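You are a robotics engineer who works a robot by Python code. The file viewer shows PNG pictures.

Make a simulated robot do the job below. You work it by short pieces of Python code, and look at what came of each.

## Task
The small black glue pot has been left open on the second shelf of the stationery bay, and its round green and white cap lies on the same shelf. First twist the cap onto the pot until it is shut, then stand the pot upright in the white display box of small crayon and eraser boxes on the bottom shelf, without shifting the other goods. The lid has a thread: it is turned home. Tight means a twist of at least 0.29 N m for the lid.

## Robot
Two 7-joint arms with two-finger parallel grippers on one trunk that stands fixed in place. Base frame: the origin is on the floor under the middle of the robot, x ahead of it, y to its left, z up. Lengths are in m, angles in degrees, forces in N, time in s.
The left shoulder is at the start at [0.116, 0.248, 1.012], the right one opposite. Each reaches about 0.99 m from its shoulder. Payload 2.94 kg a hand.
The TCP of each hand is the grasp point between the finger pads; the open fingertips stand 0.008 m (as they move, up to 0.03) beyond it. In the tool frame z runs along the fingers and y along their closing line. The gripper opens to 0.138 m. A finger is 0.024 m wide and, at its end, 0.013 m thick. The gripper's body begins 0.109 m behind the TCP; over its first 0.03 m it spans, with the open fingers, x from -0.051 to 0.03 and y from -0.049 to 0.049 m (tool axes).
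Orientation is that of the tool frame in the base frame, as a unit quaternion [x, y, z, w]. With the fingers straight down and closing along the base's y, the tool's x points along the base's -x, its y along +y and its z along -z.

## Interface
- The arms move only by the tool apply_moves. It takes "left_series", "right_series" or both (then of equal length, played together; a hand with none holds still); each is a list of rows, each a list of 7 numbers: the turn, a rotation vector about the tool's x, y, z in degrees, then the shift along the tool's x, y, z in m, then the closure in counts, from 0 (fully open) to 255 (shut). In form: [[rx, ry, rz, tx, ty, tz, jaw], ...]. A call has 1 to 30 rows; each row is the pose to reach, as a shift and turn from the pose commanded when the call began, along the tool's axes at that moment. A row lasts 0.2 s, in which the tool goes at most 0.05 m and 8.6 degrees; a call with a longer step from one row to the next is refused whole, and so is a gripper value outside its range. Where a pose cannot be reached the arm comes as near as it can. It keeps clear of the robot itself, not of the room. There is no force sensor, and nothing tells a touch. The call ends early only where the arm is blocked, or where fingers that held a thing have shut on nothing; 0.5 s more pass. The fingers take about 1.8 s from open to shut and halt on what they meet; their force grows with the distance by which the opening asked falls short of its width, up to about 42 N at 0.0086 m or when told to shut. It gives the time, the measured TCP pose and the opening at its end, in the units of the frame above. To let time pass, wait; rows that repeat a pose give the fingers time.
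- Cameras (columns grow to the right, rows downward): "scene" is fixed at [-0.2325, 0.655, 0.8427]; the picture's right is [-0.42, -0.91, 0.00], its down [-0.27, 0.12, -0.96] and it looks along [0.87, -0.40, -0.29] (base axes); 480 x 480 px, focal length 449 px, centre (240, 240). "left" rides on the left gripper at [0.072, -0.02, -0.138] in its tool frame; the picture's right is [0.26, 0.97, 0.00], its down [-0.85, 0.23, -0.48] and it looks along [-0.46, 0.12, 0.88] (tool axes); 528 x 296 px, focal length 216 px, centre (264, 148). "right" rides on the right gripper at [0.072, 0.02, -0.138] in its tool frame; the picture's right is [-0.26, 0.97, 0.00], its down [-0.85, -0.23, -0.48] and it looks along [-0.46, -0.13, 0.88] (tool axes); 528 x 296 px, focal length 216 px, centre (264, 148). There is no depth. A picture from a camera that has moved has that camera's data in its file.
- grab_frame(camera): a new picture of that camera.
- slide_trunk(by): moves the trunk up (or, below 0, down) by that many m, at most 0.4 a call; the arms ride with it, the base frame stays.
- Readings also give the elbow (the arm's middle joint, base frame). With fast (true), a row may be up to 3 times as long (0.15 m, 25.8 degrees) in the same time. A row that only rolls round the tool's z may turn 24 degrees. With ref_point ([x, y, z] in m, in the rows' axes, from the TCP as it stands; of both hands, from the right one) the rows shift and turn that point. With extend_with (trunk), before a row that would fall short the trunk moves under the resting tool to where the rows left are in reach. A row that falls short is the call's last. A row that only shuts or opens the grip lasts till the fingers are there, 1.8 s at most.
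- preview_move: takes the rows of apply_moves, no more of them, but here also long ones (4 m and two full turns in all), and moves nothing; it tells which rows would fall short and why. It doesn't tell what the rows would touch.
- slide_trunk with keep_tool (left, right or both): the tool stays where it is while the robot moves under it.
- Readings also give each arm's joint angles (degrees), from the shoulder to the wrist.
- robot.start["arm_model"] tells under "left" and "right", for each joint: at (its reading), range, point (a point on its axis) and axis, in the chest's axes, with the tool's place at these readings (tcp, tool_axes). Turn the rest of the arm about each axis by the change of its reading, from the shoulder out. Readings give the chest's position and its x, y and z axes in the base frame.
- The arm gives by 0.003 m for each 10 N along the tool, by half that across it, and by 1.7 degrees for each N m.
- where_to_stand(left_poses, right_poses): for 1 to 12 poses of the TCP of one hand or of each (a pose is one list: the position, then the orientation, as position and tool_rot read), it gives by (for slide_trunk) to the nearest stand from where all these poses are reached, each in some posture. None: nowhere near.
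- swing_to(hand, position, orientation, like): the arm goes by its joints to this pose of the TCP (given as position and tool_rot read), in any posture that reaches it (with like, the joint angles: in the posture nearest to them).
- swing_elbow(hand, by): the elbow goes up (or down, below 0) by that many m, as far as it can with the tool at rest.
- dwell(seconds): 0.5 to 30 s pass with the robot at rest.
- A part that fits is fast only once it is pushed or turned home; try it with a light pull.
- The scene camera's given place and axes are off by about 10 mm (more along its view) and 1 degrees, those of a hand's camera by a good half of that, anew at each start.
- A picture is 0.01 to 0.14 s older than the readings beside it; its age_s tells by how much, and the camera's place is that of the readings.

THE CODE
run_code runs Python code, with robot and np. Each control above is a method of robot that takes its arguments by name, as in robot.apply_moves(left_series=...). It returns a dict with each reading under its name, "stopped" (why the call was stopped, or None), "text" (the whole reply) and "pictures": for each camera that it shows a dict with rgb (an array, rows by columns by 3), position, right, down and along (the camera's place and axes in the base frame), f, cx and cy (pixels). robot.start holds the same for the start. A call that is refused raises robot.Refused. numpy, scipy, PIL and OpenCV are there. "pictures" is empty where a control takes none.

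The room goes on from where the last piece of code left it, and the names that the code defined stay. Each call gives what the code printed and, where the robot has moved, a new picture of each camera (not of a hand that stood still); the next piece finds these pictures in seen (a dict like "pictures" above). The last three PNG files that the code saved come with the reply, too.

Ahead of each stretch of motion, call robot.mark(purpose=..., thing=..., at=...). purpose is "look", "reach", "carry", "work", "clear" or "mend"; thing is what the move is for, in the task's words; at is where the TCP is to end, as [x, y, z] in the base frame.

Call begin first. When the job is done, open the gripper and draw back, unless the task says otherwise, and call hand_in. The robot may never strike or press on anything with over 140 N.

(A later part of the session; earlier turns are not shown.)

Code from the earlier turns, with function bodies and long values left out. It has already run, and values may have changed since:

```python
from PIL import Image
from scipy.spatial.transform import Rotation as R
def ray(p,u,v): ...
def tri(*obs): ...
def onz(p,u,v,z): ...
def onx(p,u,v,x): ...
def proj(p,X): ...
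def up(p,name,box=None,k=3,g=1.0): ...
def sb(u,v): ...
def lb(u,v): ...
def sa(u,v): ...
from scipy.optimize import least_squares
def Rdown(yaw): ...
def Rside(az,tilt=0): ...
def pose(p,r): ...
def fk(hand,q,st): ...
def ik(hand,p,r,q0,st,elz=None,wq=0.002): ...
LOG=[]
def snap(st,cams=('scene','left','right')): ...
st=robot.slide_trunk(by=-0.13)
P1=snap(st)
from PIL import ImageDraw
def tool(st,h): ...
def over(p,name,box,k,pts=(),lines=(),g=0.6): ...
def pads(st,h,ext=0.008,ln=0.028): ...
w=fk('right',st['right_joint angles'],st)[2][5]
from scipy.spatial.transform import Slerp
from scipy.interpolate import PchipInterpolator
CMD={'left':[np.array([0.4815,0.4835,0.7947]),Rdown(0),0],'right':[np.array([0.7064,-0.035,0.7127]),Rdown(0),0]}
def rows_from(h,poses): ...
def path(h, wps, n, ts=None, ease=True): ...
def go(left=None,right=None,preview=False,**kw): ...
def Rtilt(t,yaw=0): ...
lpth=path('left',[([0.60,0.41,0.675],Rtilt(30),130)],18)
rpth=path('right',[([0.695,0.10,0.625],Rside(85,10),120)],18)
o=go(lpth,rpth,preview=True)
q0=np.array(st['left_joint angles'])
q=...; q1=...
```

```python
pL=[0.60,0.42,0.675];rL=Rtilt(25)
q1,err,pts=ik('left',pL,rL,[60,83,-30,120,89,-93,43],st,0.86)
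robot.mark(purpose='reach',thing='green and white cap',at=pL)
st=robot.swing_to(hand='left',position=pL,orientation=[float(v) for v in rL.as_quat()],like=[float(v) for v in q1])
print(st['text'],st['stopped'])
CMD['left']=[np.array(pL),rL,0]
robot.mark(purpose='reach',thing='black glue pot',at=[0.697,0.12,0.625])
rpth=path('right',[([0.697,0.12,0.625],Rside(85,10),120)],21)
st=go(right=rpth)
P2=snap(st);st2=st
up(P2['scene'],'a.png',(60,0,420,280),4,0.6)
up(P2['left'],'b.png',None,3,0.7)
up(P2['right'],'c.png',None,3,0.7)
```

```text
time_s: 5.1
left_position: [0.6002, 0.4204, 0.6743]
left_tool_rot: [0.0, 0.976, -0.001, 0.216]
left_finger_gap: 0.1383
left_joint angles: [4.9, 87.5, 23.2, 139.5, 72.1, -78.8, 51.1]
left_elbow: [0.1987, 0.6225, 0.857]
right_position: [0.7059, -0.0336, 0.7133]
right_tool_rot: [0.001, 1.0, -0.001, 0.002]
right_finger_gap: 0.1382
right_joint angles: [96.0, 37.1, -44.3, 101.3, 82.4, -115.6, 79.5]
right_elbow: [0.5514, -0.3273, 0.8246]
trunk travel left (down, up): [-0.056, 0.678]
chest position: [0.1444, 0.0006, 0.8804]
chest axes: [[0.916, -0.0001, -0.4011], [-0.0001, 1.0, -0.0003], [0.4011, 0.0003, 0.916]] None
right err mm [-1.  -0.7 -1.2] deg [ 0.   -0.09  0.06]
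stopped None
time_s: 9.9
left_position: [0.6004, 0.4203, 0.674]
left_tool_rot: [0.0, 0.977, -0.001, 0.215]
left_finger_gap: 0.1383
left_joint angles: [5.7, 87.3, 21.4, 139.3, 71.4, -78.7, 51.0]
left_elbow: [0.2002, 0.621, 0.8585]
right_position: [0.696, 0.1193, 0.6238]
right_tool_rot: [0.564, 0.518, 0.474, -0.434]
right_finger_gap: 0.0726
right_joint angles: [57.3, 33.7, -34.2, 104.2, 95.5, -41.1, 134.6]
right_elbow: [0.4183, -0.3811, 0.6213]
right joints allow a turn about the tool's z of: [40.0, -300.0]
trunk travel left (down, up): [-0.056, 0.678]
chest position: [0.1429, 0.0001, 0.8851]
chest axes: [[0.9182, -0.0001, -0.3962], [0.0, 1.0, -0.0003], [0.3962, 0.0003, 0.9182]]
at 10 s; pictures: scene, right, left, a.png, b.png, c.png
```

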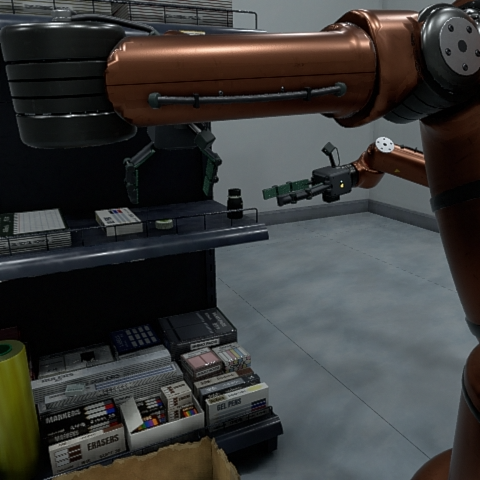

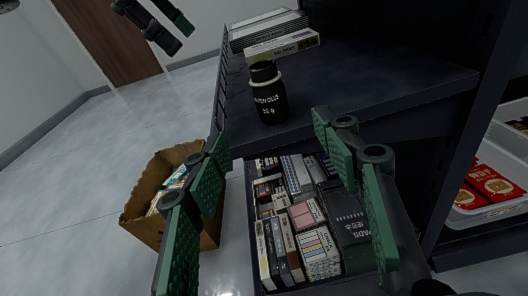

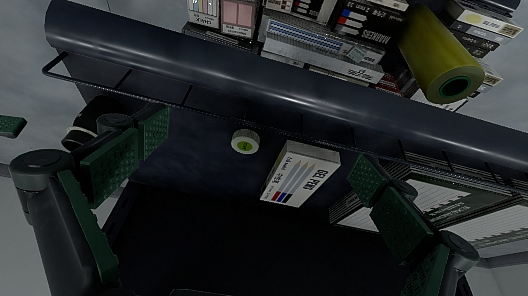

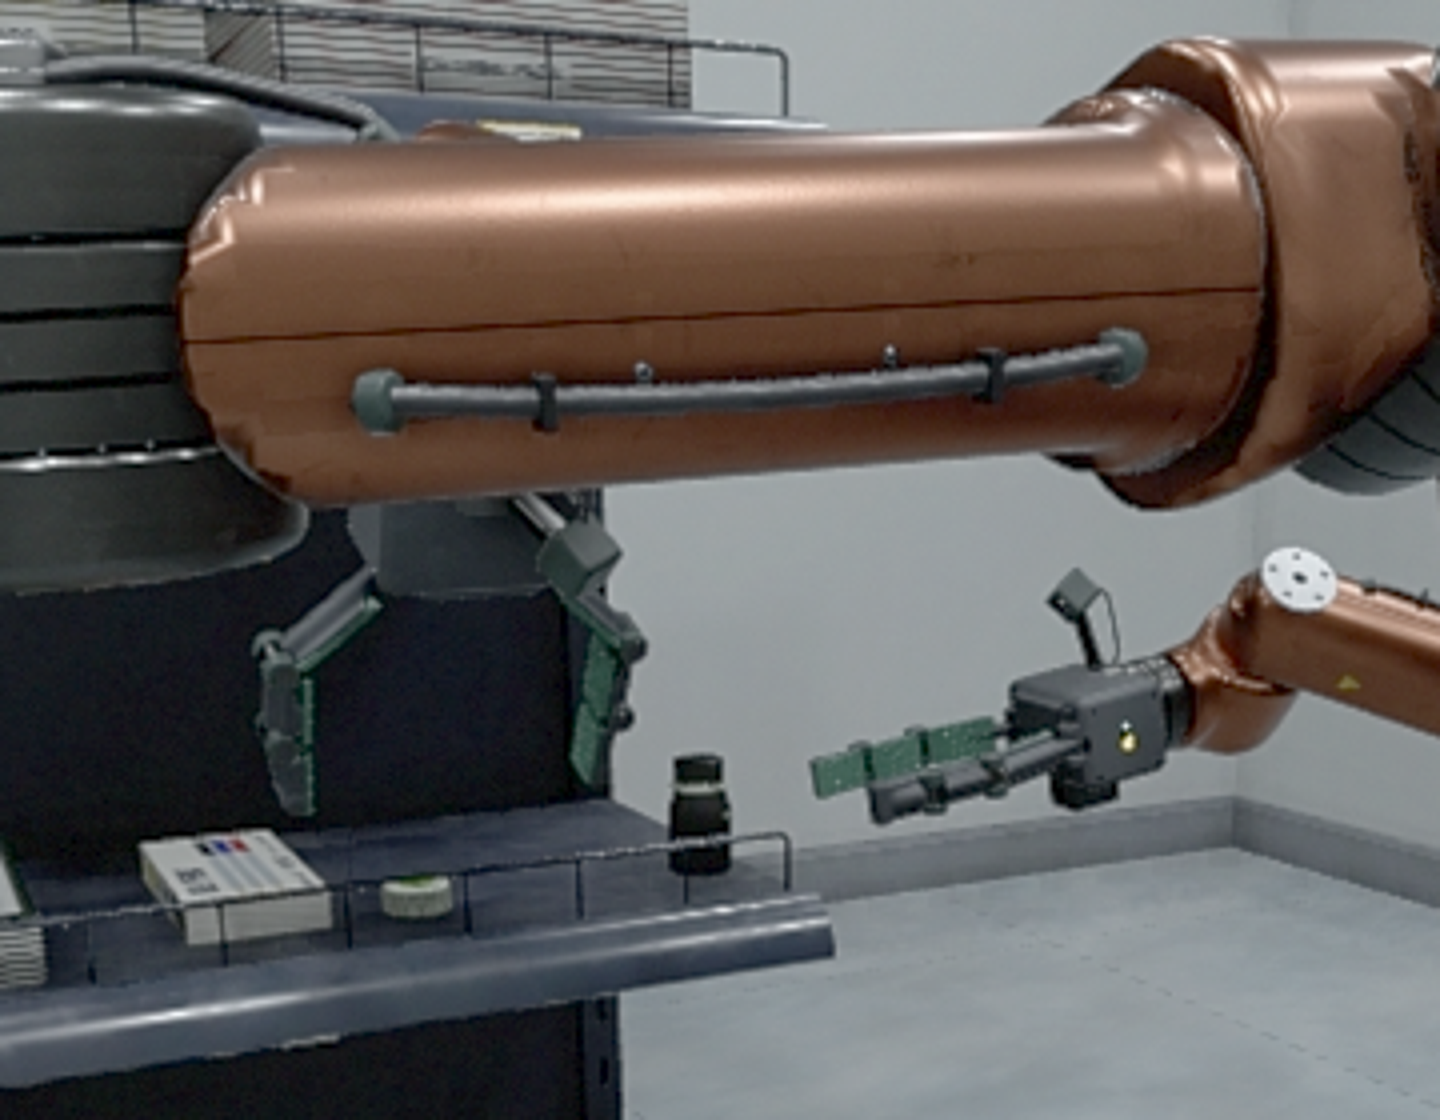

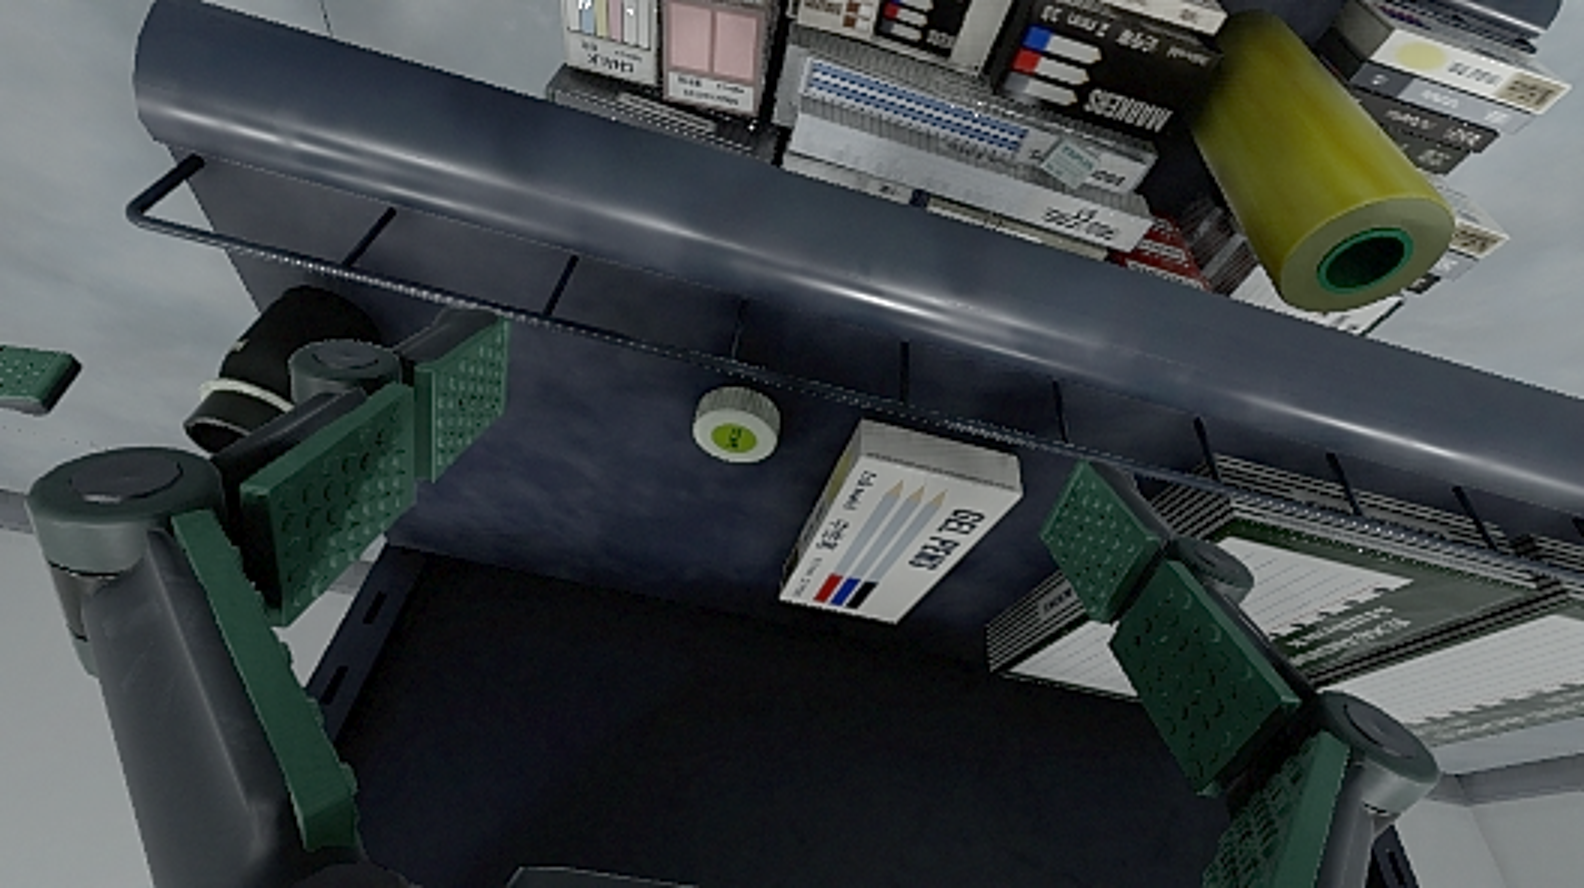

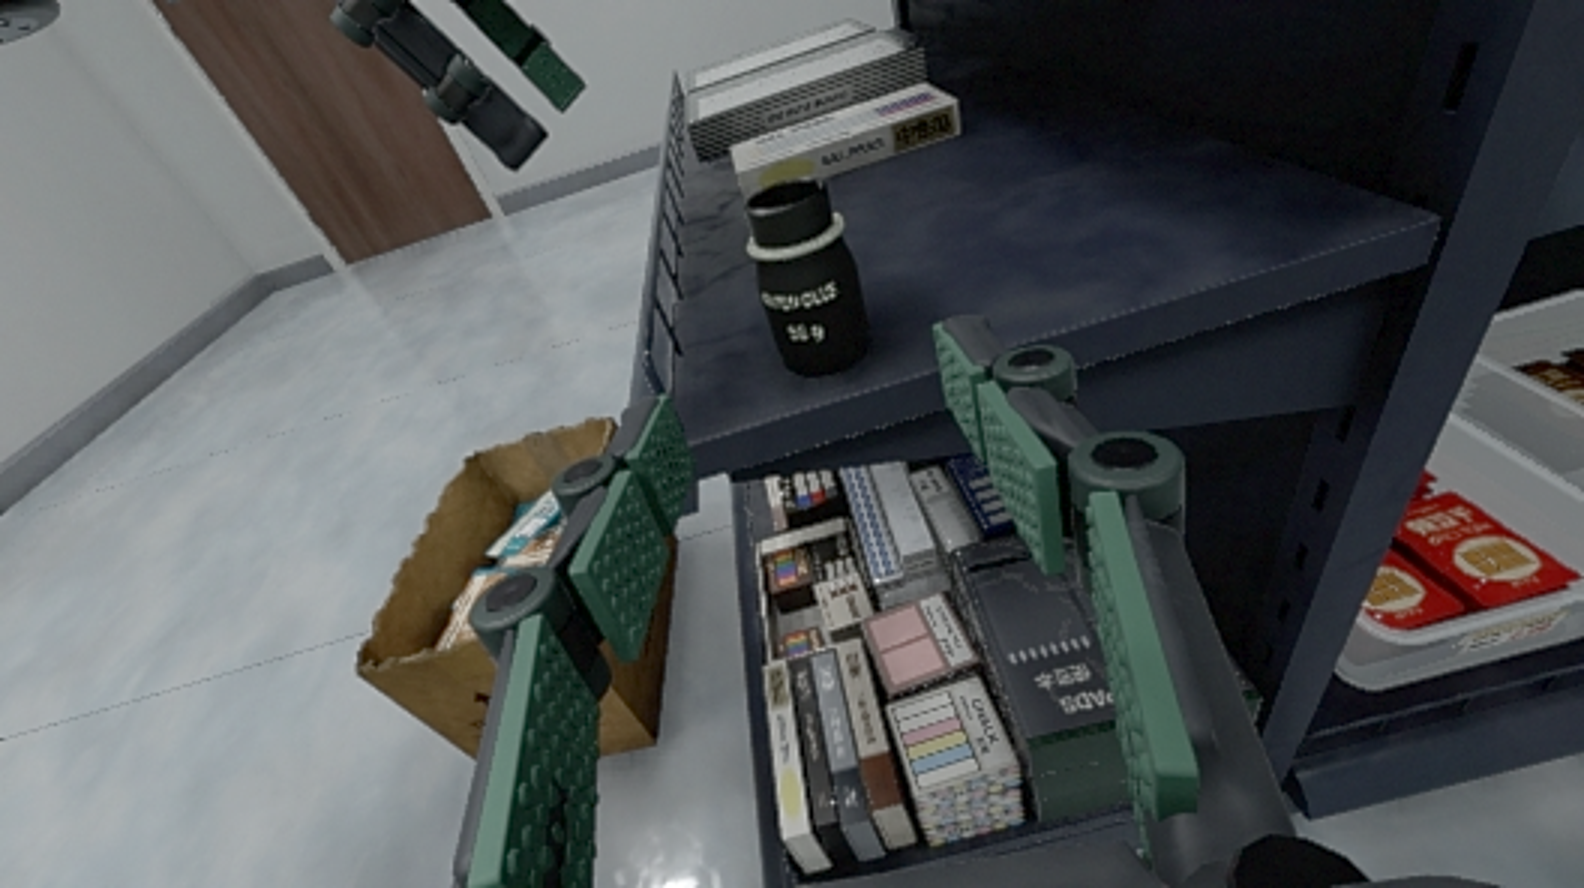

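```python
OBS=[];FOB=[]
def add(name,*o):
    for i,c,u,v in o: OBS.append((name,i,c,u,v))
l3=lambda i,u,v:(i,'left',u/3,v/3); r3=lambda i,u,v:(i,'right',u/3,v/3)
l1=lambda u,v:(1,'left',110+u/5,80+v/5)
SA=lambda u,v:(0,'scene',130+u/8,170+v/8); SB=lambda u,v:(0,'scene',90+u/7,320+v/7); S4=lambda u,v:(2,'scene',60+u/4,v/4)
LB=lambda u,v:(0,'left',170+u/9,30+v/9)
add('cap',(0,'left',212.3,157.0),l1(444,549),l3(2,735,438),SA(272,403))
add('gFR',(0,'left',234.6,157.8),l1(580,556),l3(2,860,455),SA(103,420),r3(2,732,150))
add('gFL',(0,'left',263.7,164),l1(770,595),l3(2,1023,492),S4(185,912))
add('gBR',l3(0,668,612),l3(1,641,731),l3(2,779,600),S4(268,830),r3(2,958,98))
add('gBL',l3(0,749,627),l3(1,739,747),l3(2,896,623),S4(138,843),r3(2,928,85))
add('pink',l1(472,177),l3(2,714,43),r3(0,1145,68),r3(1,1217,66),r3(2,903,648),SB(785,272))
add('chalk',l1(345,146),r3(0,1055,95),r3(1,1106,95),r3(2,940,750),SB(1008,232))
add('boxFR',SB(798,645),LB(560,388))
add('boxFL',SB(283,795),LB(930,490),r3(2,757,545),l1(825,58))
add('gpTR',SB(1252,470),LB(170,288),l3(1,530,197),r3(2,803,872))
add('post1',SA(1015,422),l3(2,198,160))
add('post2',SA(812,448),l3(2,391,210),l1(277,350),r3(2,682,355))
add('post3',SA(600,478),l3(2,575,257),l1(450,385))
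add('post5',SA(140,540),l3(2,905,342),l1(773,458))
add('railtop',SA(1010,312),l3(2,133,213))
add('roll',l3(0,995,403),l3(1,1035,460),l3(2,1364,260))
add('pot',SA(838,157),(0,'right',459.7,36.3),r3(2,786,196))
add('back',SA(660,237),r3(2,1440,217))
def fadd(h,sy,sx,tip,o): FOB.append((h,sy,sx,tip)+o)
for sy,sx,tip,u,v in((-1,1,1,297,128),(-1,-1,1,292,290),(-1,1,0,170,213),(-1,-1,0,172,398),(1,1,1,1250,368),(1,-1,1,1180,493),(1,1,0,1362,505),(1,-1,0,1278,635)): fadd('left',sy,sx,tip,l1(u,v))
for sy,sx,tip,u,v in((-1,1,1,288,365),(-1,-1,1,353,485),(-1,1,0,185,500),(-1,-1,0,273,626),(1,1,1,1225,123),(1,-1,1,1228,277),(1,1,0,1358,205),(1,-1,0,1355,388)): fadd('right',sy,sx,tip,(1,'right',120+u/5,80+v/5))
for h,sy,sx,u,v in(('left',1,1,145,610),('left',-1,1,585,590),('left',-1,-1,555,587),('right',-1,-1,1352,675),('right',-1,1,1385,679),('right',1,1,1152,695)): fadd(h,sy,sx,1,(1,'scene',80+u/5,20+v/5))
fadd('left',1,-1,1,r3(2,584,85));fadd('left',1,1,1,r3(2,562,111))
fadd('right',1,-1,1,l3(2,68,353));fadd('right',1,1,1,l3(2,42,403))
fadd('right',1,1,1,S4(812,760));fadd('right',1,-1,1,S4(817,798))
fadd('right',1,1,1,r3(2,934,325));fadd('right',-1,1,1,r3(2,668,396));fadd('right',-1,-1,1,r3(2,694,462));fadd('right',1,-1,1,r3(2,945,402))
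def cam(i,c,D=None):
    D=CAL if D is None else D
    p=LOG[i][1][c] if not isinstance(i,dict) else i
    M=np.c_[p['right'],p['down'],p['along']];d=D[c]
    M2=M@R.from_rotvec(d[3:]).as_matrix()
    return dict(p,position=p['position']+M@d[:3],right=M2[:,0],down=M2[:,1],along=M2[:,2])
def BA(verbose=True):
    global CAL,PTS,EXT
    names=sorted({o[0] for o in OBS})
    gaps=sorted({round(LOG[o[4]][0][o[0]+'_finger_gap'],2) for o in FOB})
    X0=np.array([tri(*[(LOG[i][1][c],u,v) for n,i,c,u,v in OBS if n==nm])[0] for nm in names])
    x0=np.r_[np.zeros(18),0.032,0.0,0.012,[0.008 if g>.13 else 0.025 for g in gaps],X0.ravel()]
    def un(x): return {'scene':x[:6],'left':x[6:12],'right':x[12:18]},x[18],x[19],x[20],dict(zip(gaps,x[21:21+len(gaps)])),dict(zip(names,x[21+len(gaps):].reshape(-1,3)))
    def f(x):
        D,ln,dg,hw,E,X=un(x);e=[];cc={}
        def C(i,c):
            if (i,c) not in cc:cc[i,c]=cam(i,c,D)
            return cc[i,c]
        for n,i,c,u,v in OBS:e+=list((proj(C(i,c),X[n])-[u,v])/0.6)
        for h,sy,sx,tip,i,c,u,v in FOB:
            stt=LOG[i][0];p,r=tool(stt,h);g=stt[h+'_finger_gap']
            e+=list((proj(C(i,c),p+r.apply([sx*hw,sy*(g/2+dg),E[round(g,2)]-(0 if tip else ln)]))-[u,v])/0.8)
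        e+=list(D['scene']/[.008,.008,.015,.012,.012,.012])
        for c in('left','right'):e+=list(D[c]/[.004,.004,.008,.007,.007,.007])
        e+=[(E[0.14]-0.008)/0.0007,dg/0.001,(hw-.012)/0.0005]
        return np.array(e)
    o=least_squares(f,x0,loss='soft_l1',x_scale=0.01)
    CAL,ln,dg,hw,EXT,PTS=un(o.x)
    if verbose:
        for c in CAL:print(c,CAL[c][:3],np.degrees(CAL[c][3:]))
        print('pad',ln,dg,hw,EXT)
        for n in PTS:print(n,PTS[n])
        e=o.fun[:2*(len(OBS)+len(FOB))].reshape(-1,2);print('rms',e.std())
        for ob,ee in zip(OBS+FOB,e):
            if np.linalg.norm(ee)>2:print('  big',ob,ee)
BA()
```

```text
scene [-0.017  -0.0006 -0.0112] [-0.2935  0.7032  0.5333]
left [ 0.0006 -0.0007  0.007 ] [ 0.5987 -0.3617  0.2315]
right [-0.0043  0.0007  0.0054] [ 0.1706 -0.1497  0.4472]
pad 0.0328458905918689 0.0008271646467323028 0.011724844315903649 {0.07: np.float64(0.026599051651676434), 0.14: np.float64(0.008933183127917447)}
back [0.9315 0.2021 0.5741]
boxFL [0.5781 0.5457 0.1694]
boxFR [0.5783 0.378  0.1649]
cap [0.7073 0.41   0.5917]
chalk [0.7092 0.2415 0.2097]
gBL [0.8471 0.5369 0.5965]
gBR [0.845  0.4613 0.599 ]
gFL [0.693  0.5377 0.595 ]
gFR [0.6884 0.4619 0.6008]
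gpTR [0.5827 0.2039 0.1638]
pink [0.7093 0.33   0.2167]
post1 [0.6455 0.2101 0.5758]
post2 [0.6445 0.2744 0.5765]
post3 [0.6458 0.3381 0.5754]
post5 [0.6457 0.4651 0.5752]
pot [0.7095 0.2351 0.6432]
railtop [0.644  0.2126 0.6087]
roll [0.6449 0.7577 0.3963]
rms 7.055553786023524
  big ('gFR', 0, 'scene', 142.875, 222.5) [-0.4445 -2.8366]
  big ('gFR', 2, 'right', 244.0, 50.0) [ 0.2642 11.1059]
  big ('gpTR', 0, 'scene', 268.8571428571429, 387.1428571428571) [1.7353 5.9308]
  big ('gpTR', 2, 'right', 267.6666666666667, 290.6666666666667) [-0.2331 -3.1254]
  big ('post2', 1, 'left', 165.4, 150.0) [-58.1273 -12.4147]
  big ('post3', 1, 'left', 200.0, 157.0) [-55.8773 -10.2387]
  big ('post5', 1, 'left', 264.6, 171.6) [-51.517   -9.6022]
  big ('pot', 0, 'right', 459.7, 36.3) [-0.4669 -3.0252]
  big ('left', -1, 1, 0, 1, 'left', 144.0, 122.6) [1.5499 1.9861]
  big ('left', 1, -1, 0, 1, 'left', 365.6, 207.0) [-2.0543  1.0756]
  big ('right', -1, 1, 1, 1, 'right', 177.6, 153.0) [-2.284   0.6405]
  big ('right', -1, -1, 1, 1, 'right', 190.6, 177.0) [-2.0287  1.1938]
  big ('right', -1, -1, 0, 1, 'right', 174.6, 205.2) [-0.6104  2.292 ]
  big ('right', 1, 1, 0, 1, 'right', 391.6, 121.0) [-1.7448  2.5446]
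  big ('right', 1, 1, 1, 2, 'left', 14.0, 134.33333333333334) [-3.7775 -1.0538]
  big ('right', 1, 1, 1, 2, 'right', 311.3333333333333, 108.33333333333333) [ 3.6652 -5.0837]
  big ('right', -1, 1, 1, 2, 'right', 222.66666666666666, 132.0) [ 0.0599 -4.1746]
  big ('right', 1, -1, 1, 2, 'right', 315.0, 134.0) [ 5.0273 -3.1872]
at 10 s; pictures: none, as the robot has not moved
```

```python
OBS=[o for o in OBS if not(o[0].startswith('post') and o[1]==1) and not(o[0]=='gFR' and o[2]=='right') and not(o[0]=='gpTR' and o[2]=='right')]
add('post3',l1(277,350));add('gFL',r3(2,732,150))
BA()
def circ(c,r,n=40): return [np.array(c)+[r*np.cos(a),r*np.sin(a),0] for a in np.linspace(0,2*np.pi,n)]
pt=PTS['pot']
over(cam(2,'right'),'a.png',(190,40,370,190),8,[],pads(st2,'right',EXT[0.07],0.033)+[circ(pt,0.014),circ([pt[0],pt[1],0.5755],0.018)])
over(cam(0,'right'),'b.png',(400,0,490,70),10,[],[circ(pt,0.014),circ([pt[0],pt[1],0.5755],0.018)])
over(cam(2,'left'),'c.png',(0,80,280,170),6,[],pads(st2,'right',EXT[0.07],0.033)+[circ(pt,0.014),circ([pt[0],pt[1],0.5755],0.018),circ(PTS['cap'],0.018),circ(PTS['cap']-[0,0,.016],0.018)])
```

```text
scene [-0.0139  0.0008 -0.0137] [-0.2181  0.5132  0.6033]
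left [-0.0002 -0.0005  0.0054] [ 0.6206 -0.0806  0.1429]
right [-0.0043  0.0009  0.0036] [ 0.1542 -0.1933  0.436 ]
pad 0.03323702188149838 0.0013898726811243536 0.011818508457989728 {0.07: np.float64(0.0265667736629105), 0.14: np.float64(0.00863912735128566)}
back [0.9333 0.2024 0.5739]
boxFL [0.577  0.5474 0.1692]
boxFR [0.5771 0.3797 0.1654]
cap [0.7073 0.4108 0.5918]
chalk [0.7093 0.2422 0.2089]
gBL [0.8473 0.5388 0.5968]
gBR [0.8454 0.4628 0.599 ]
gFL [0.6914 0.5386 0.5962]
gFR [0.6916 0.4633 0.5973]
gpTR [0.5767 0.2123 0.1795]
pink [0.7092 0.3309 0.216 ]
post1 [0.6456 0.2098 0.576 ]
post2 [0.644  0.274  0.5768]
post3 [0.6442 0.3379 0.5764]
post5 [0.6438 0.4649 0.5761]
pot [0.7095 0.2357 0.6436]
railtop [0.6441 0.2123 0.609 ]
roll [0.6435 0.7614 0.3949]
rms 1.1147805898661631
  big ('pot', 0, 'right', 459.7, 36.3) [-0.6408 -2.5441]
  big ('left', -1, -1, 1, 1, 'left', 168.4, 138.0) [-1.3653 -1.6664]
  big ('left', -1, 1, 0, 1, 'left', 144.0, 122.6) [1.6897 1.8764]
  big ('left', 1, -1, 0, 1, 'left', 365.6, 207.0) [-2.2753  1.3019]
  big ('right', -1, 1, 1, 1, 'right', 177.6, 153.0) [-2.0392  0.6262]
  big ('right', -1, -1, 1, 1, 'right', 190.6, 177.0) [-1.8165  1.1315]
  big ('right', -1, -1, 0, 1, 'right', 174.6, 205.2) [-0.4522  2.3342]
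  big ('right', 1, 1, 0, 1, 'right', 391.6, 121.0) [-1.7586  2.7772]
  big ('right', 1, -1, 0, 1, 'right', 391.0, 157.6) [-0.8869  1.8033]
  big ('left', 1, -1, 1, 2, 'right', 194.66666666666666, 28.333333333333332) [2.2766 0.7373]
  big ('right', 1, 1, 1, 2, 'left', 14.0, 134.33333333333334) [-3.7169 -1.1726]
  big ('right', 1, 1, 1, 2, 'right', 311.3333333333333, 108.33333333333333) [ 4.0517 -5.1205]
  big ('right', -1, 1, 1, 2, 'right', 222.66666666666666, 132.0) [-0.1562 -4.0659]
  big ('right', 1, -1, 1, 2, 'right', 315.0, 134.0) [ 5.3881 -3.2726]
at 10 s; pictures: a.png, b.png, c.png
```

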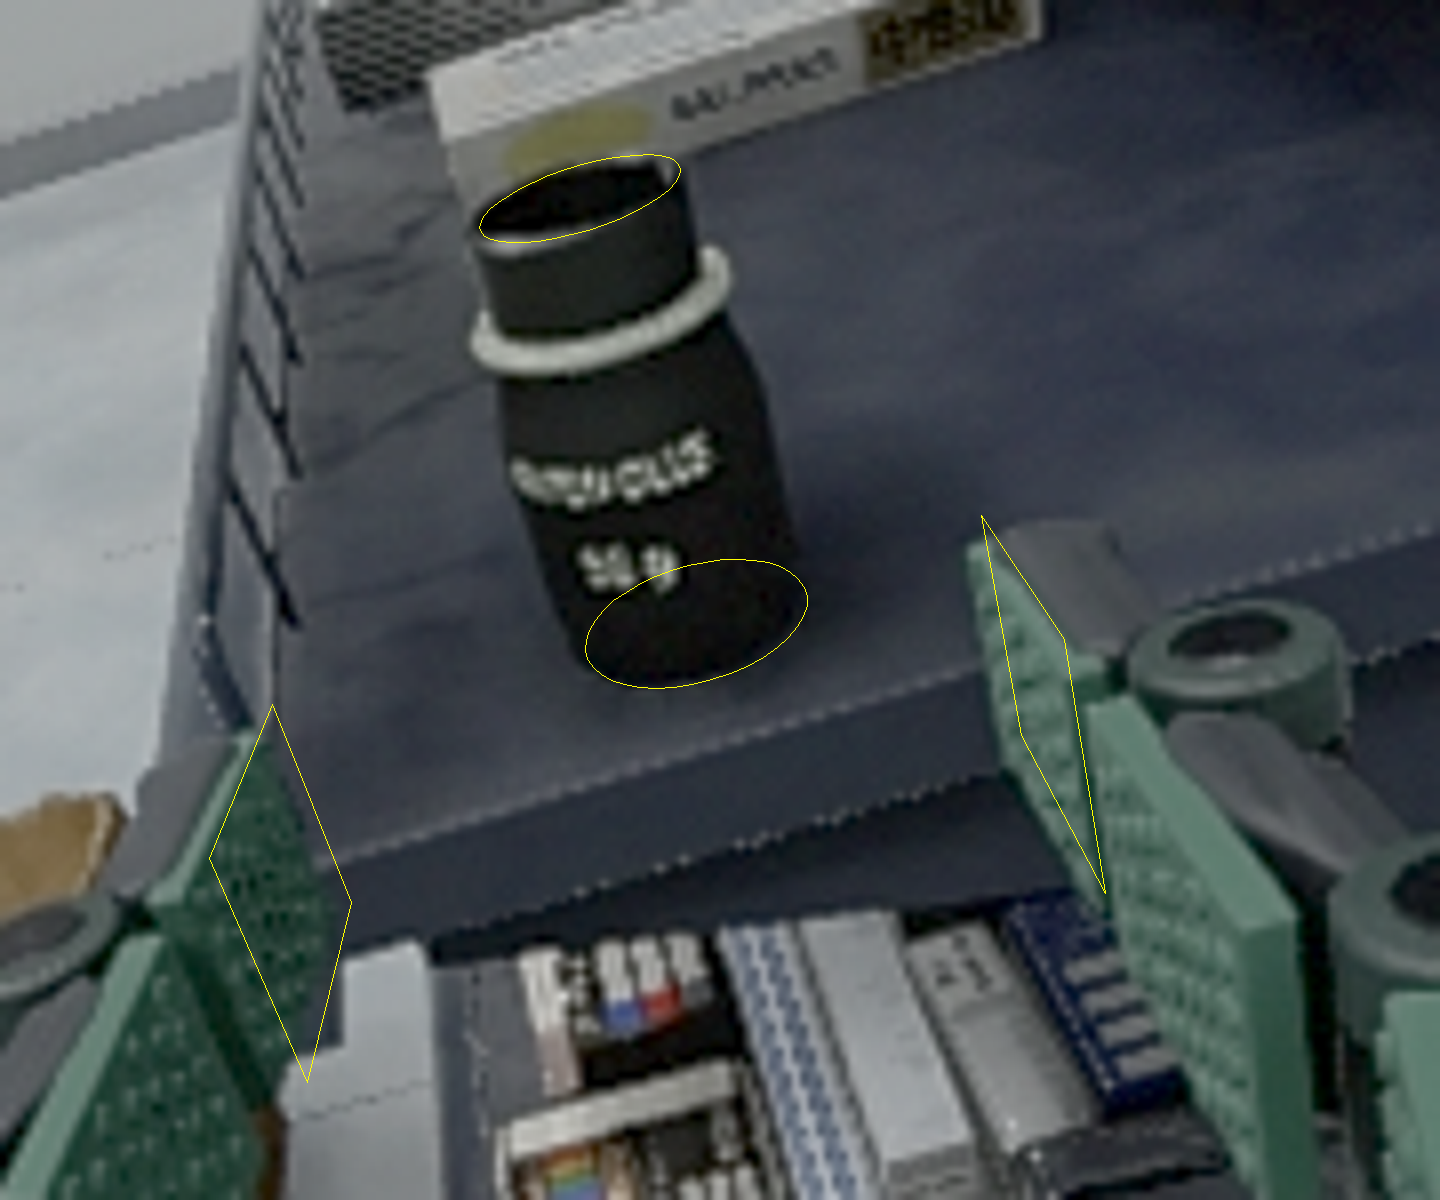

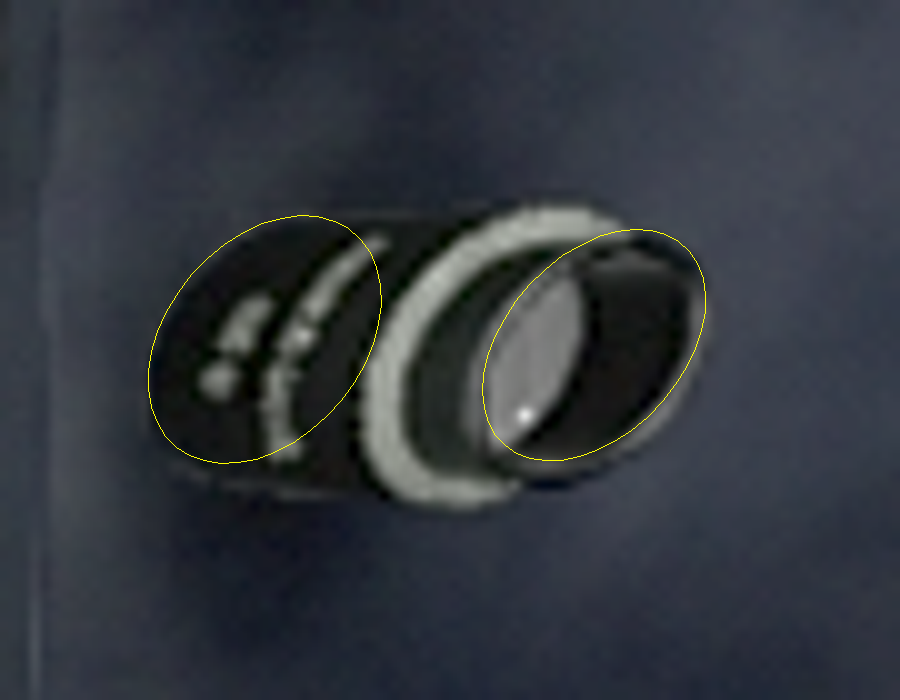

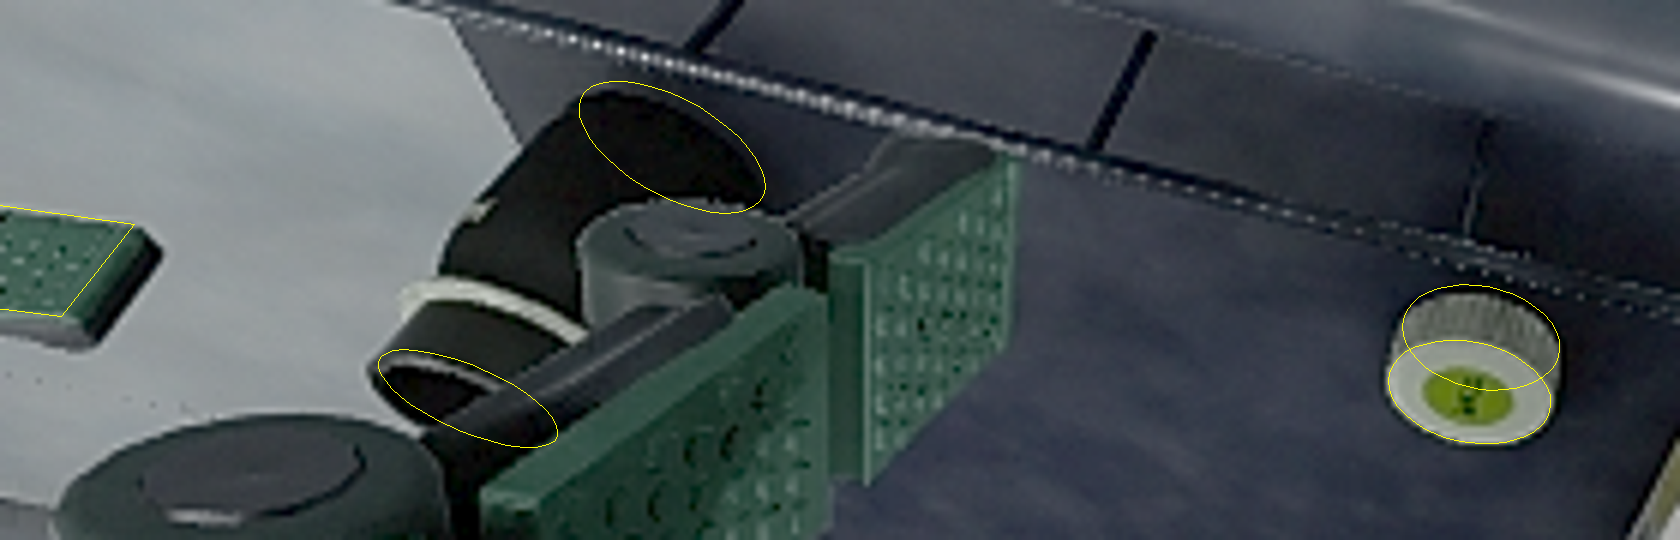

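```python
for h in('left','right'):
  for stt,PP in LOG:
    p,r=tool(stt,h);c=PP[h]
    print(h,r.inv().apply(c['position']-p),r.inv().apply([c['right'],c['down'],c['along']]).ravel())
g=robot.grab_frame(camera='right');print(g['text']);print({k:v for k,v in g['pictures']['right'].items() if k!='rgb'});print({k:v for k,v in P2['right'].items() if k!='rgb'})
print({k:v for k,v in seen['right'].items() if k!='rgb'})
print(st2['pictures'].keys())
```

```text
left [ 0.0714 -0.0194 -0.1374] [ 0.2612  0.9653 -0.0003 -0.8486  0.2296 -0.4766 -0.46    0.1247  0.8791]
left [ 0.072  -0.0204 -0.1382] [ 0.2632  0.9648  0.0015 -0.848   0.232  -0.4766 -0.4601  0.1241  0.8791]
left [ 0.0726 -0.0191 -0.1382] [ 0.2613  0.9653  0.0003 -0.8476  0.2296 -0.4783 -0.4617  0.1248  0.8782]
right [ 0.0736  0.0196 -0.1371] [-0.2628  0.9649  0.0014 -0.8489 -0.2305 -0.4757 -0.4586 -0.1262  0.8797]
right [ 0.0737  0.0205 -0.1377] [-0.2596  0.9657 -0.0011 -0.8504 -0.2291 -0.4738 -0.4578 -0.1221  0.8806]
right [ 0.0711  0.0184 -0.1385] [-0.2628  0.9649  0.0005 -0.8481 -0.2307 -0.4771 -0.4602 -0.1257  0.8788]
taken
{'position': array([ 0.7035, -0.0059,  0.7179]), 'right': array([ 0.9578, -0.1281, -0.2574]), 'down': array([-0.2819, -0.5949, -0.7528]), 'along': array([-0.0566,  0.7935, -0.6059]), 'f': 216.4, 'cx': 264.0, 'cy': 148.0, 'age_s': 0.025}
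{'position': array([ 0.7035, -0.0059,  0.7179]), 'right': array([ 0.9578, -0.1281, -0.2574]), 'down': array([-0.2819, -0.5949, -0.7528]), 'along': array([-0.0566,  0.7935, -0.6059]), 'f': 216.4, 'cx': 264.0, 'cy': 148.0, 'age_s': 0.025}
{'position': array([ 0.7035, -0.0059,  0.7179]), 'right': array([ 0.9578, -0.1281, -0.2574]), 'down': array([-0.2819, -0.5949, -0.7528]), 'along': array([-0.0566,  0.7935, -0.6059]), 'f': 216.4, 'cx': 264.0, 'cy': 148.0, 'age_s': 0.025}
dict_keys([])
at 10 s; pictures: none, as the robot has not moved
```

```python
def orth(M): return R.from_matrix(M)
MNT={'left':(np.array([0.072,-0.02,-0.138]),orth(np.array([[0.2620,0.9651,0],[-0.8483,0.2303,-0.4768],[-0.4602,0.1249,0.879]]).T)),
     'right':(np.array([0.072,0.02,-0.138]),orth(np.array([[-0.2620,0.9651,0],[-0.8483,-0.2303,-0.4768],[-0.4602,-0.1249,0.879]]).T))}
_tp={}
def tpose(i,h):
    if (i,h) not in _tp:
        stt,PP=LOG[i];p,r=tool(stt,h);c=PP[h]
        r2=orth(np.c_[c['right'],c['down'],c['along']])*MNT[h][1].inv();p2=c['position']-r2.apply(MNT[h][0])
        _tp[i,h]=((p+p2)/2,R.concatenate([r,r2]).mean())
    return _tp[i,h]
DP={}
def tp(i,h,dp=None):
    dp=DP if dp is None else dp
    p,r=tpose(i,h);d=dp.get((i,h),np.zeros(6));return p+d[:3],R.from_rotvec(d[3:])*r
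def cam(i,c,D=None,dp=None):
    D=CAL if D is None else D
    if i<0:i+=len(LOG)
    p=LOG[i][1][c];d=D[c]
    if c=='scene': M=np.c_[p['right'],p['down'],p['along']];pos=p['position']
    else:
        t,r=tp(i,c,dp);M=(r*MNT[c][1]).as_matrix();pos=t+r.apply(MNT[c][0])
    M2=M@R.from_rotvec(d[3:6]).as_matrix()
    return dict(p,position=pos+M@d[:3],right=M2[:,0],down=M2[:,1],along=M2[:,2],f=p['f']*(1+d[6]),k1=d[7])
def proj(p,X):
    d=np.array(X)-p['position'];z=d@p['along'];x=np.array([d@p['right'],d@p['down']])/z
    x=x*(1+p.get('k1',0)*(x@x))
    return np.array([p['cx'],p['cy']])+p['f']*x
def ray(p,u,v):
    xd=np.array([u-p['cx'],v-p['cy']])/p['f'];x=xd.copy()
    for _ in range(8):x=xd/(1+p.get('k1',0)*(x@x))
    d=p['along']+p['right']*x[0]+p['down']*x[1]
    return np.array(p['position']),d/np.linalg.norm(d)
def BA(sf=1e-4,sk=1e-4,verbose=True):
    global CAL,PTS,EXT,DP,PAD
    names=sorted({o[0] for o in OBS})
    gaps=sorted({round(LOG[o[4]][0][o[0]+'_finger_gap'],2) for o in FOB})
    keys=sorted({(o[1],o[2]) for o in OBS if o[2]!='scene'}|{(o[4],o[0]) for o in FOB})
    X0=np.array([tri(*[(LOG[i][1][c],u,v) for n,i,c,u,v in OBS if n==nm])[0] for nm in names])
    x0=np.r_[np.zeros(24),0.032,0.0,0.012,[0.008 if g>.13 else 0.025 for g in gaps],np.zeros(6*len(keys)),X0.ravel()]
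    a=27+len(gaps);b=a+6*len(keys)
    def un(x): return {'scene':x[:8],'left':x[8:16],'right':x[16:24]},x[24],x[25],x[26],dict(zip(gaps,x[27:a])),dict(zip(keys,x[a:b].reshape(-1,6))),dict(zip(names,x[b:].reshape(-1,3)))
    def f(x):
        D,ln,dg,hw,E,dp,X=un(x);e=[];cc={}
        def C(i,c):
            if (i,c) not in cc:cc[i,c]=cam(i,c,D,dp)
            return cc[i,c]
        T={k:tp(*k,dp) for k in keys}
        for n,i,c,u,v in OBS:e+=list((proj(C(i,c),X[n])-[u,v])/0.6)
        for h,sy,sx,tip,i,c,u,v in FOB:
            stt=LOG[i][0];p,r=T[i,h];g=stt[h+'_finger_gap']
            e+=list((proj(C(i,c),p+r.apply([sx*hw,sy*(g/2+dg),E[round(g,2)]-(0 if tip else ln)]))-[u,v])/0.8)
        e+=list(D['scene']/[.008,.008,.015,.012,.012,.012,sf,sk])
        for c in('left','right'):e+=list(D[c]/[.004,.004,.008,.007,.007,.007,sf,sk])
        for k in keys:e+=list(dp[k]/[.0007,.0007,.0007,.002,.002,.002])
        e+=[(E[0.14]-0.008)/0.0007,dg/0.001,(hw-.012)/0.0005]
        return np.array(e)
    o=least_squares(f,x0,loss='soft_l1',x_scale='jac',max_nfev=40)
    CAL,ln,dg,hw,EXT,DP,PTS=un(o.x);PAD=(ln,dg,hw)
    for c in CAL:print(c,CAL[c][:3],np.degrees(CAL[c][3:6]),CAL[c][6:])
    print('pad',ln,dg,hw,EXT,'cost',o.cost)
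    if verbose:
        for n in PTS:print(n,PTS[n])
    e=o.fun[:2*(len(OBS)+len(FOB))].reshape(-1,2);print('rms',e.std())
    for ob,ee in zip(OBS+FOB,e):
        if np.linalg.norm(ee)>2:print('  big',ob,ee)
FOB=[o for o in FOB if not(o[0]=='right' and o[4]==2 and o[5]!='scene')]
r8=lambda u,v:(2,'right',190+u/8,40+v/8)
for sy,sx,tip,u,v in((1,1,1,966,548),(1,-1,1,1000,762),(1,1,0,1058,680),(1,-1,0,1098,930),(-1,1,1,255,732),(-1,-1,1,335,925),(-1,1,0,180,900)):fadd('right',sy,sx,tip,r8(u,v))
fadd('right',1,-1,1,(2,'left',134/6,80+224/6));fadd('right',1,1,1,(2,'left',62/6,80+315/6))
BA(verbose=False);print(PTS['pot'],PTS['cap'])
BA(0.02,0.03)
```

```text
scene [-0.0111  0.0004 -0.0148] [-0.2366  0.3661  0.5937] [-0.  0.]
left [-0.0008 -0.0001  0.0064] [ 0.6066 -0.0292  0.0546] [-0. -0.]
right [-0.0041 -0.0013  0.004 ] [-0.1415 -0.192   0.3177] [0. 0.]
pad 0.033542518298227346 0.0005598499270449703 0.011705915268486074 {0.07: np.float64(0.026477153565195283), 0.14: np.float64(0.008021023358260734)} cost 37.180271937912664
rms 0.6461754226167783
  big ('left', -1, -1, 1, 1, 'left', 168.4, 138.0) [-1.3608 -2.0362]
  big ('left', -1, 1, 0, 1, 'left', 144.0, 122.6) [1.0478 1.915 ]
  big ('left', 1, -1, 0, 1, 'left', 365.6, 207.0) [-1.8614  1.695 ]
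  big ('right', 1, 1, 0, 1, 'right', 391.6, 121.0) [-0.8539  2.7187]
[0.711  0.2347 0.6444] [0.7084 0.4105 0.5912]
scene [-0.011   0.0006 -0.012 ] [-0.2336  0.3491  0.632 ] [-0.0044  0.0071]
left [-0.0011 -0.0002  0.0068] [0.5717 0.0505 0.0606] [-0.0016 -0.0041]
right [-0.0044 -0.0011  0.0033] [-0.0739 -0.1079  0.3306] [0.0039 0.0001]
pad 0.033583284100529805 0.0005549386745358418 0.011706047380832425 {0.07: np.float64(0.026496392261527536), 0.14: np.float64(0.00805589079473248)} cost 36.443701600045095
back [0.9344 0.2035 0.5753]
boxFL [0.5786 0.5479 0.1674]
boxFR [0.579  0.3797 0.163 ]
cap [0.7085 0.4108 0.5912]
chalk [0.7119 0.2422 0.2066]
gBL [0.8487 0.5394 0.5962]
gBR [0.8466 0.4633 0.5986]
gFL [0.693  0.539  0.5951]
gFR [0.6928 0.4633 0.5967]
gpTR [0.5786 0.2119 0.1771]
pink [0.7112 0.3308 0.2135]
post1 [0.6466 0.2092 0.5756]
post2 [0.6453 0.2739 0.5768]
post3 [0.645  0.3378 0.5762]
post5 [0.6446 0.4647 0.5757]
pot [0.7109 0.2349 0.6444]
railtop [0.6452 0.2117 0.6087]
roll [0.6428 0.7621 0.395 ]
rms 0.6448237211873529
  big ('left', -1, -1, 1, 1, 'left', 168.4, 138.0) [-1.4386 -2.0222]
  big ('left', -1, 1, 0, 1, 'left', 144.0, 122.6) [0.935  1.9925]
  big ('left', 1, -1, 0, 1, 'left', 365.6, 207.0) [-1.7938  1.7362]
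  big ('right', 1, 1, 0, 1, 'right', 391.6, 121.0) [-1.0208  2.6558]
at 10 s; pictures: none, as the robot has not moved
```

```python
BA(verbose=False)
Sc=cam(0,'scene')
def ony(p,u,v,y):
    o,d=ray(p,u,v);return o+d*(y-o[1])/d[1]
print('top rail',onx(Sc,160+383/4,50/4,0.645))
print('lip low',ony(Sc,160+436/4,188/4,0.204),'lip top',ony(Sc,160+425/4,122/4,0.204),'bracket',ony(Sc,160+368/4,197/4,0.204))
print('shelf2 lip low',ony(Sc,130+1108/8,170+552/8,0.204))
over(cam(1,'scene'),'a.png',(0,0,300,100),5,g=0.4)
capxy=np.array([0.7085,0.4107]);potxy=np.array([0.711,0.2348])
lw=[([0.665,0.413,0.655],Rtilt(24),110),([0.698,0.4107,0.632],Rtilt(13),150),([0.7085,0.4107,0.628],Rtilt(0),150)]
lpth=path('left',lw,14)
q=np.array(st['left_joint angles'])
for p,r,j in lpth:
    q,err,pts=ik('left',p,r,q,st);print(j,'tip',p+r.apply([0.012,0,0.029]),'wrist',pts[5],'elbow',pts[3],q[5].round())
print(go(lpth,preview=True)['text'])
```

```text
scene [-0.0111  0.0004 -0.0148] [-0.2366  0.3661  0.5937] [-0.  0.]
left [-0.0008 -0.0001  0.0064] [ 0.6066 -0.0292  0.0546] [-0. -0.]
right [-0.0041 -0.0013  0.004 ] [-0.1415 -0.192   0.3177] [0. 0.]
pad 0.033542518298227346 0.0005598499270449703 0.011705915268486074 {0.07: np.float64(0.026477153565195283), 0.14: np.float64(0.008021023358260734)} cost 37.180271937912664
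rms 0.6461754226167783
  big ('left', -1, -1, 1, 1, 'left', 168.4, 138.0) [-1.3608 -2.0362]
  big ('left', -1, 1, 0, 1, 'left', 144.0, 122.6) [1.0478 1.915 ]
  big ('left', 1, -1, 0, 1, 'left', 365.6, 207.0) [-1.8614  1.695 ]
  big ('right', 1, 1, 0, 1, 'right', 391.6, 121.0) [-0.8539  2.7187]
top rail [0.645  0.214  1.0133]
lip low [0.6067 0.204  0.9461] lip top [0.6187 0.204  0.9775] bracket [0.6814 0.204  0.9489]
shelf2 lip low [0.5999 0.204  0.5487]
12.0 tip [0.6093 0.419  0.6422] wrist [0.4998 0.419  0.9067] elbow [0.2068 0.6218 0.8655] -77.0
27.0 tip [0.6193 0.4178 0.64  ] wrist [0.5105 0.4178 0.9048] elbow [0.2162 0.6208 0.8755] -75.0
46.0 tip [0.6307 0.4165 0.637 ] wrist [0.5227 0.4165 0.9021] elbow [0.2271 0.6192 0.8851] -74.0
67.0 tip [0.6429 0.4152 0.633 ] wrist [0.5357 0.4151 0.8985] elbow [0.2395 0.6171 0.8864] -73.0
89.0 tip [0.6553 0.4139 0.6283] wrist [0.5491 0.4139 0.8941] elbow [0.2525 0.6148 0.8763] -74.0
112.0 tip [0.6672 0.4129 0.6228] wrist [0.5641 0.4128 0.8899] elbow [0.2666 0.6114 0.8624] -76.0
125.0 tip [0.678  0.4119 0.6146] wrist [0.5916 0.4118 0.8875] elbow [0.2913 0.6033 0.844 ] -81.0
138.0 tip [0.6875 0.411  0.6058] wrist [0.6182 0.411  0.8836] elbow [0.3142 0.5937 0.8295] -86.0
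150.0 tip [0.6929 0.4107 0.601 ] wrist [0.6405 0.4107 0.8825] elbow [0.3327 0.5848 0.8216] -90.0
150.0 tip [0.6951 0.4107 0.5997] wrist [0.659  0.4107 0.8837] elbow [0.3479 0.577  0.8177] -93.0
150.0 tip [0.6967 0.4107 0.599 ] wrist [0.6756 0.4107 0.8845] elbow [0.3613 0.5695 0.8151] -96.0
150.0 tip [0.6973 0.4107 0.5987] wrist [0.6896 0.4107 0.8848] elbow [0.3724 0.5629 0.8134] -99.0
150.0 tip [0.6971 0.4107 0.5987] wrist [0.7006 0.4107 0.885 ] elbow [0.3811 0.5574 0.8126] -101.0
150.0 tip [0.6965 0.4107 0.599 ] wrist [0.7086 0.4107 0.885 ] elbow [0.3873 0.5533 0.8122] -103.0
every row is in reach
at 10 s; pictures: scene, a.png
```

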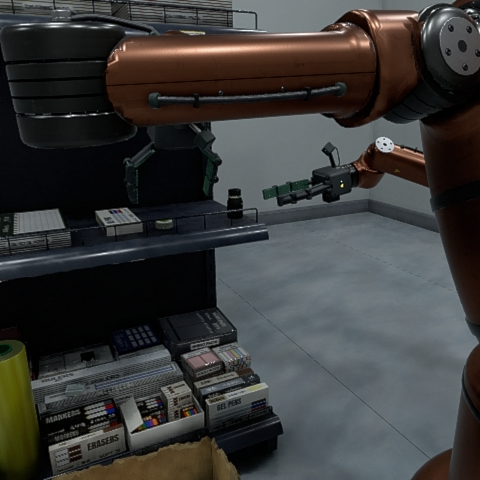

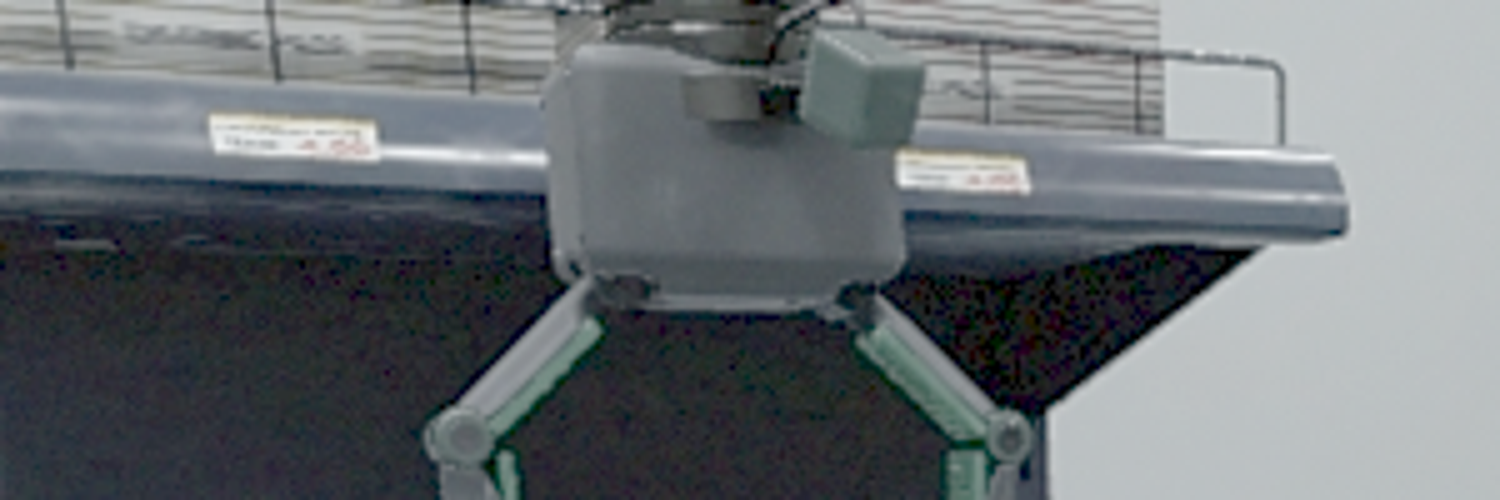

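```python
robot.mark(purpose='reach',thing='green and white cap',at=[0.7085,0.4107,0.609])
lpth=path('left',[([0.655,0.413,0.658],Rtilt(25),115),([0.678,0.411,0.643],Rtilt(21),150)],8)
st=go(lpth);P3=snap(st)
print(fk('left',st['left_joint angles'],st)[2][5])
over(cam(-1,'left'),'a.png',(130,40,400,230),5,[],pads(st,'left',0.029,0.033)+[circ(PTS['cap'],0.018),circ(PTS['cap']-[0,0,.015],0.018)])
```

```text
left err mm [-0.3  0.2  0.4] deg [ 0.11 -0.2   0.02]
stopped None
time_s: 12.1
left_position: [0.6777, 0.4112, 0.6434]
left_tool_rot: [0.0, 0.983, 0.001, 0.184]
left_finger_gap: 0.0571
left_joint angles: [40.3, 88.6, -16.0, 126.5, 71.7, -76.9, 50.4]
left_elbow: [0.2859, 0.6054, 0.8613]
right_position: [0.6979, 0.1198, 0.6255]
right_tool_rot: [0.565, 0.518, 0.474, -0.433]
right_finger_gap: 0.0726
right_joint angles: [57.4, 33.7, -34.3, 104.2, 95.4, -41.1, 134.7]
right_elbow: [0.421, -0.3843, 0.6236]
left joints allow a turn about the tool's z of: [220.0, -140.0]
trunk travel left (down, up): [-0.056, 0.678]
chest position: [0.1429, 0.0001, 0.8851]
chest axes: [[0.9182, -0.0001, -0.3961], [0.0, 1.0, -0.0002], [0.3961, 0.0002, 0.9182]]
[0.5844 0.4102 0.8841]
at 12 s; pictures: scene, left, a.png
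```

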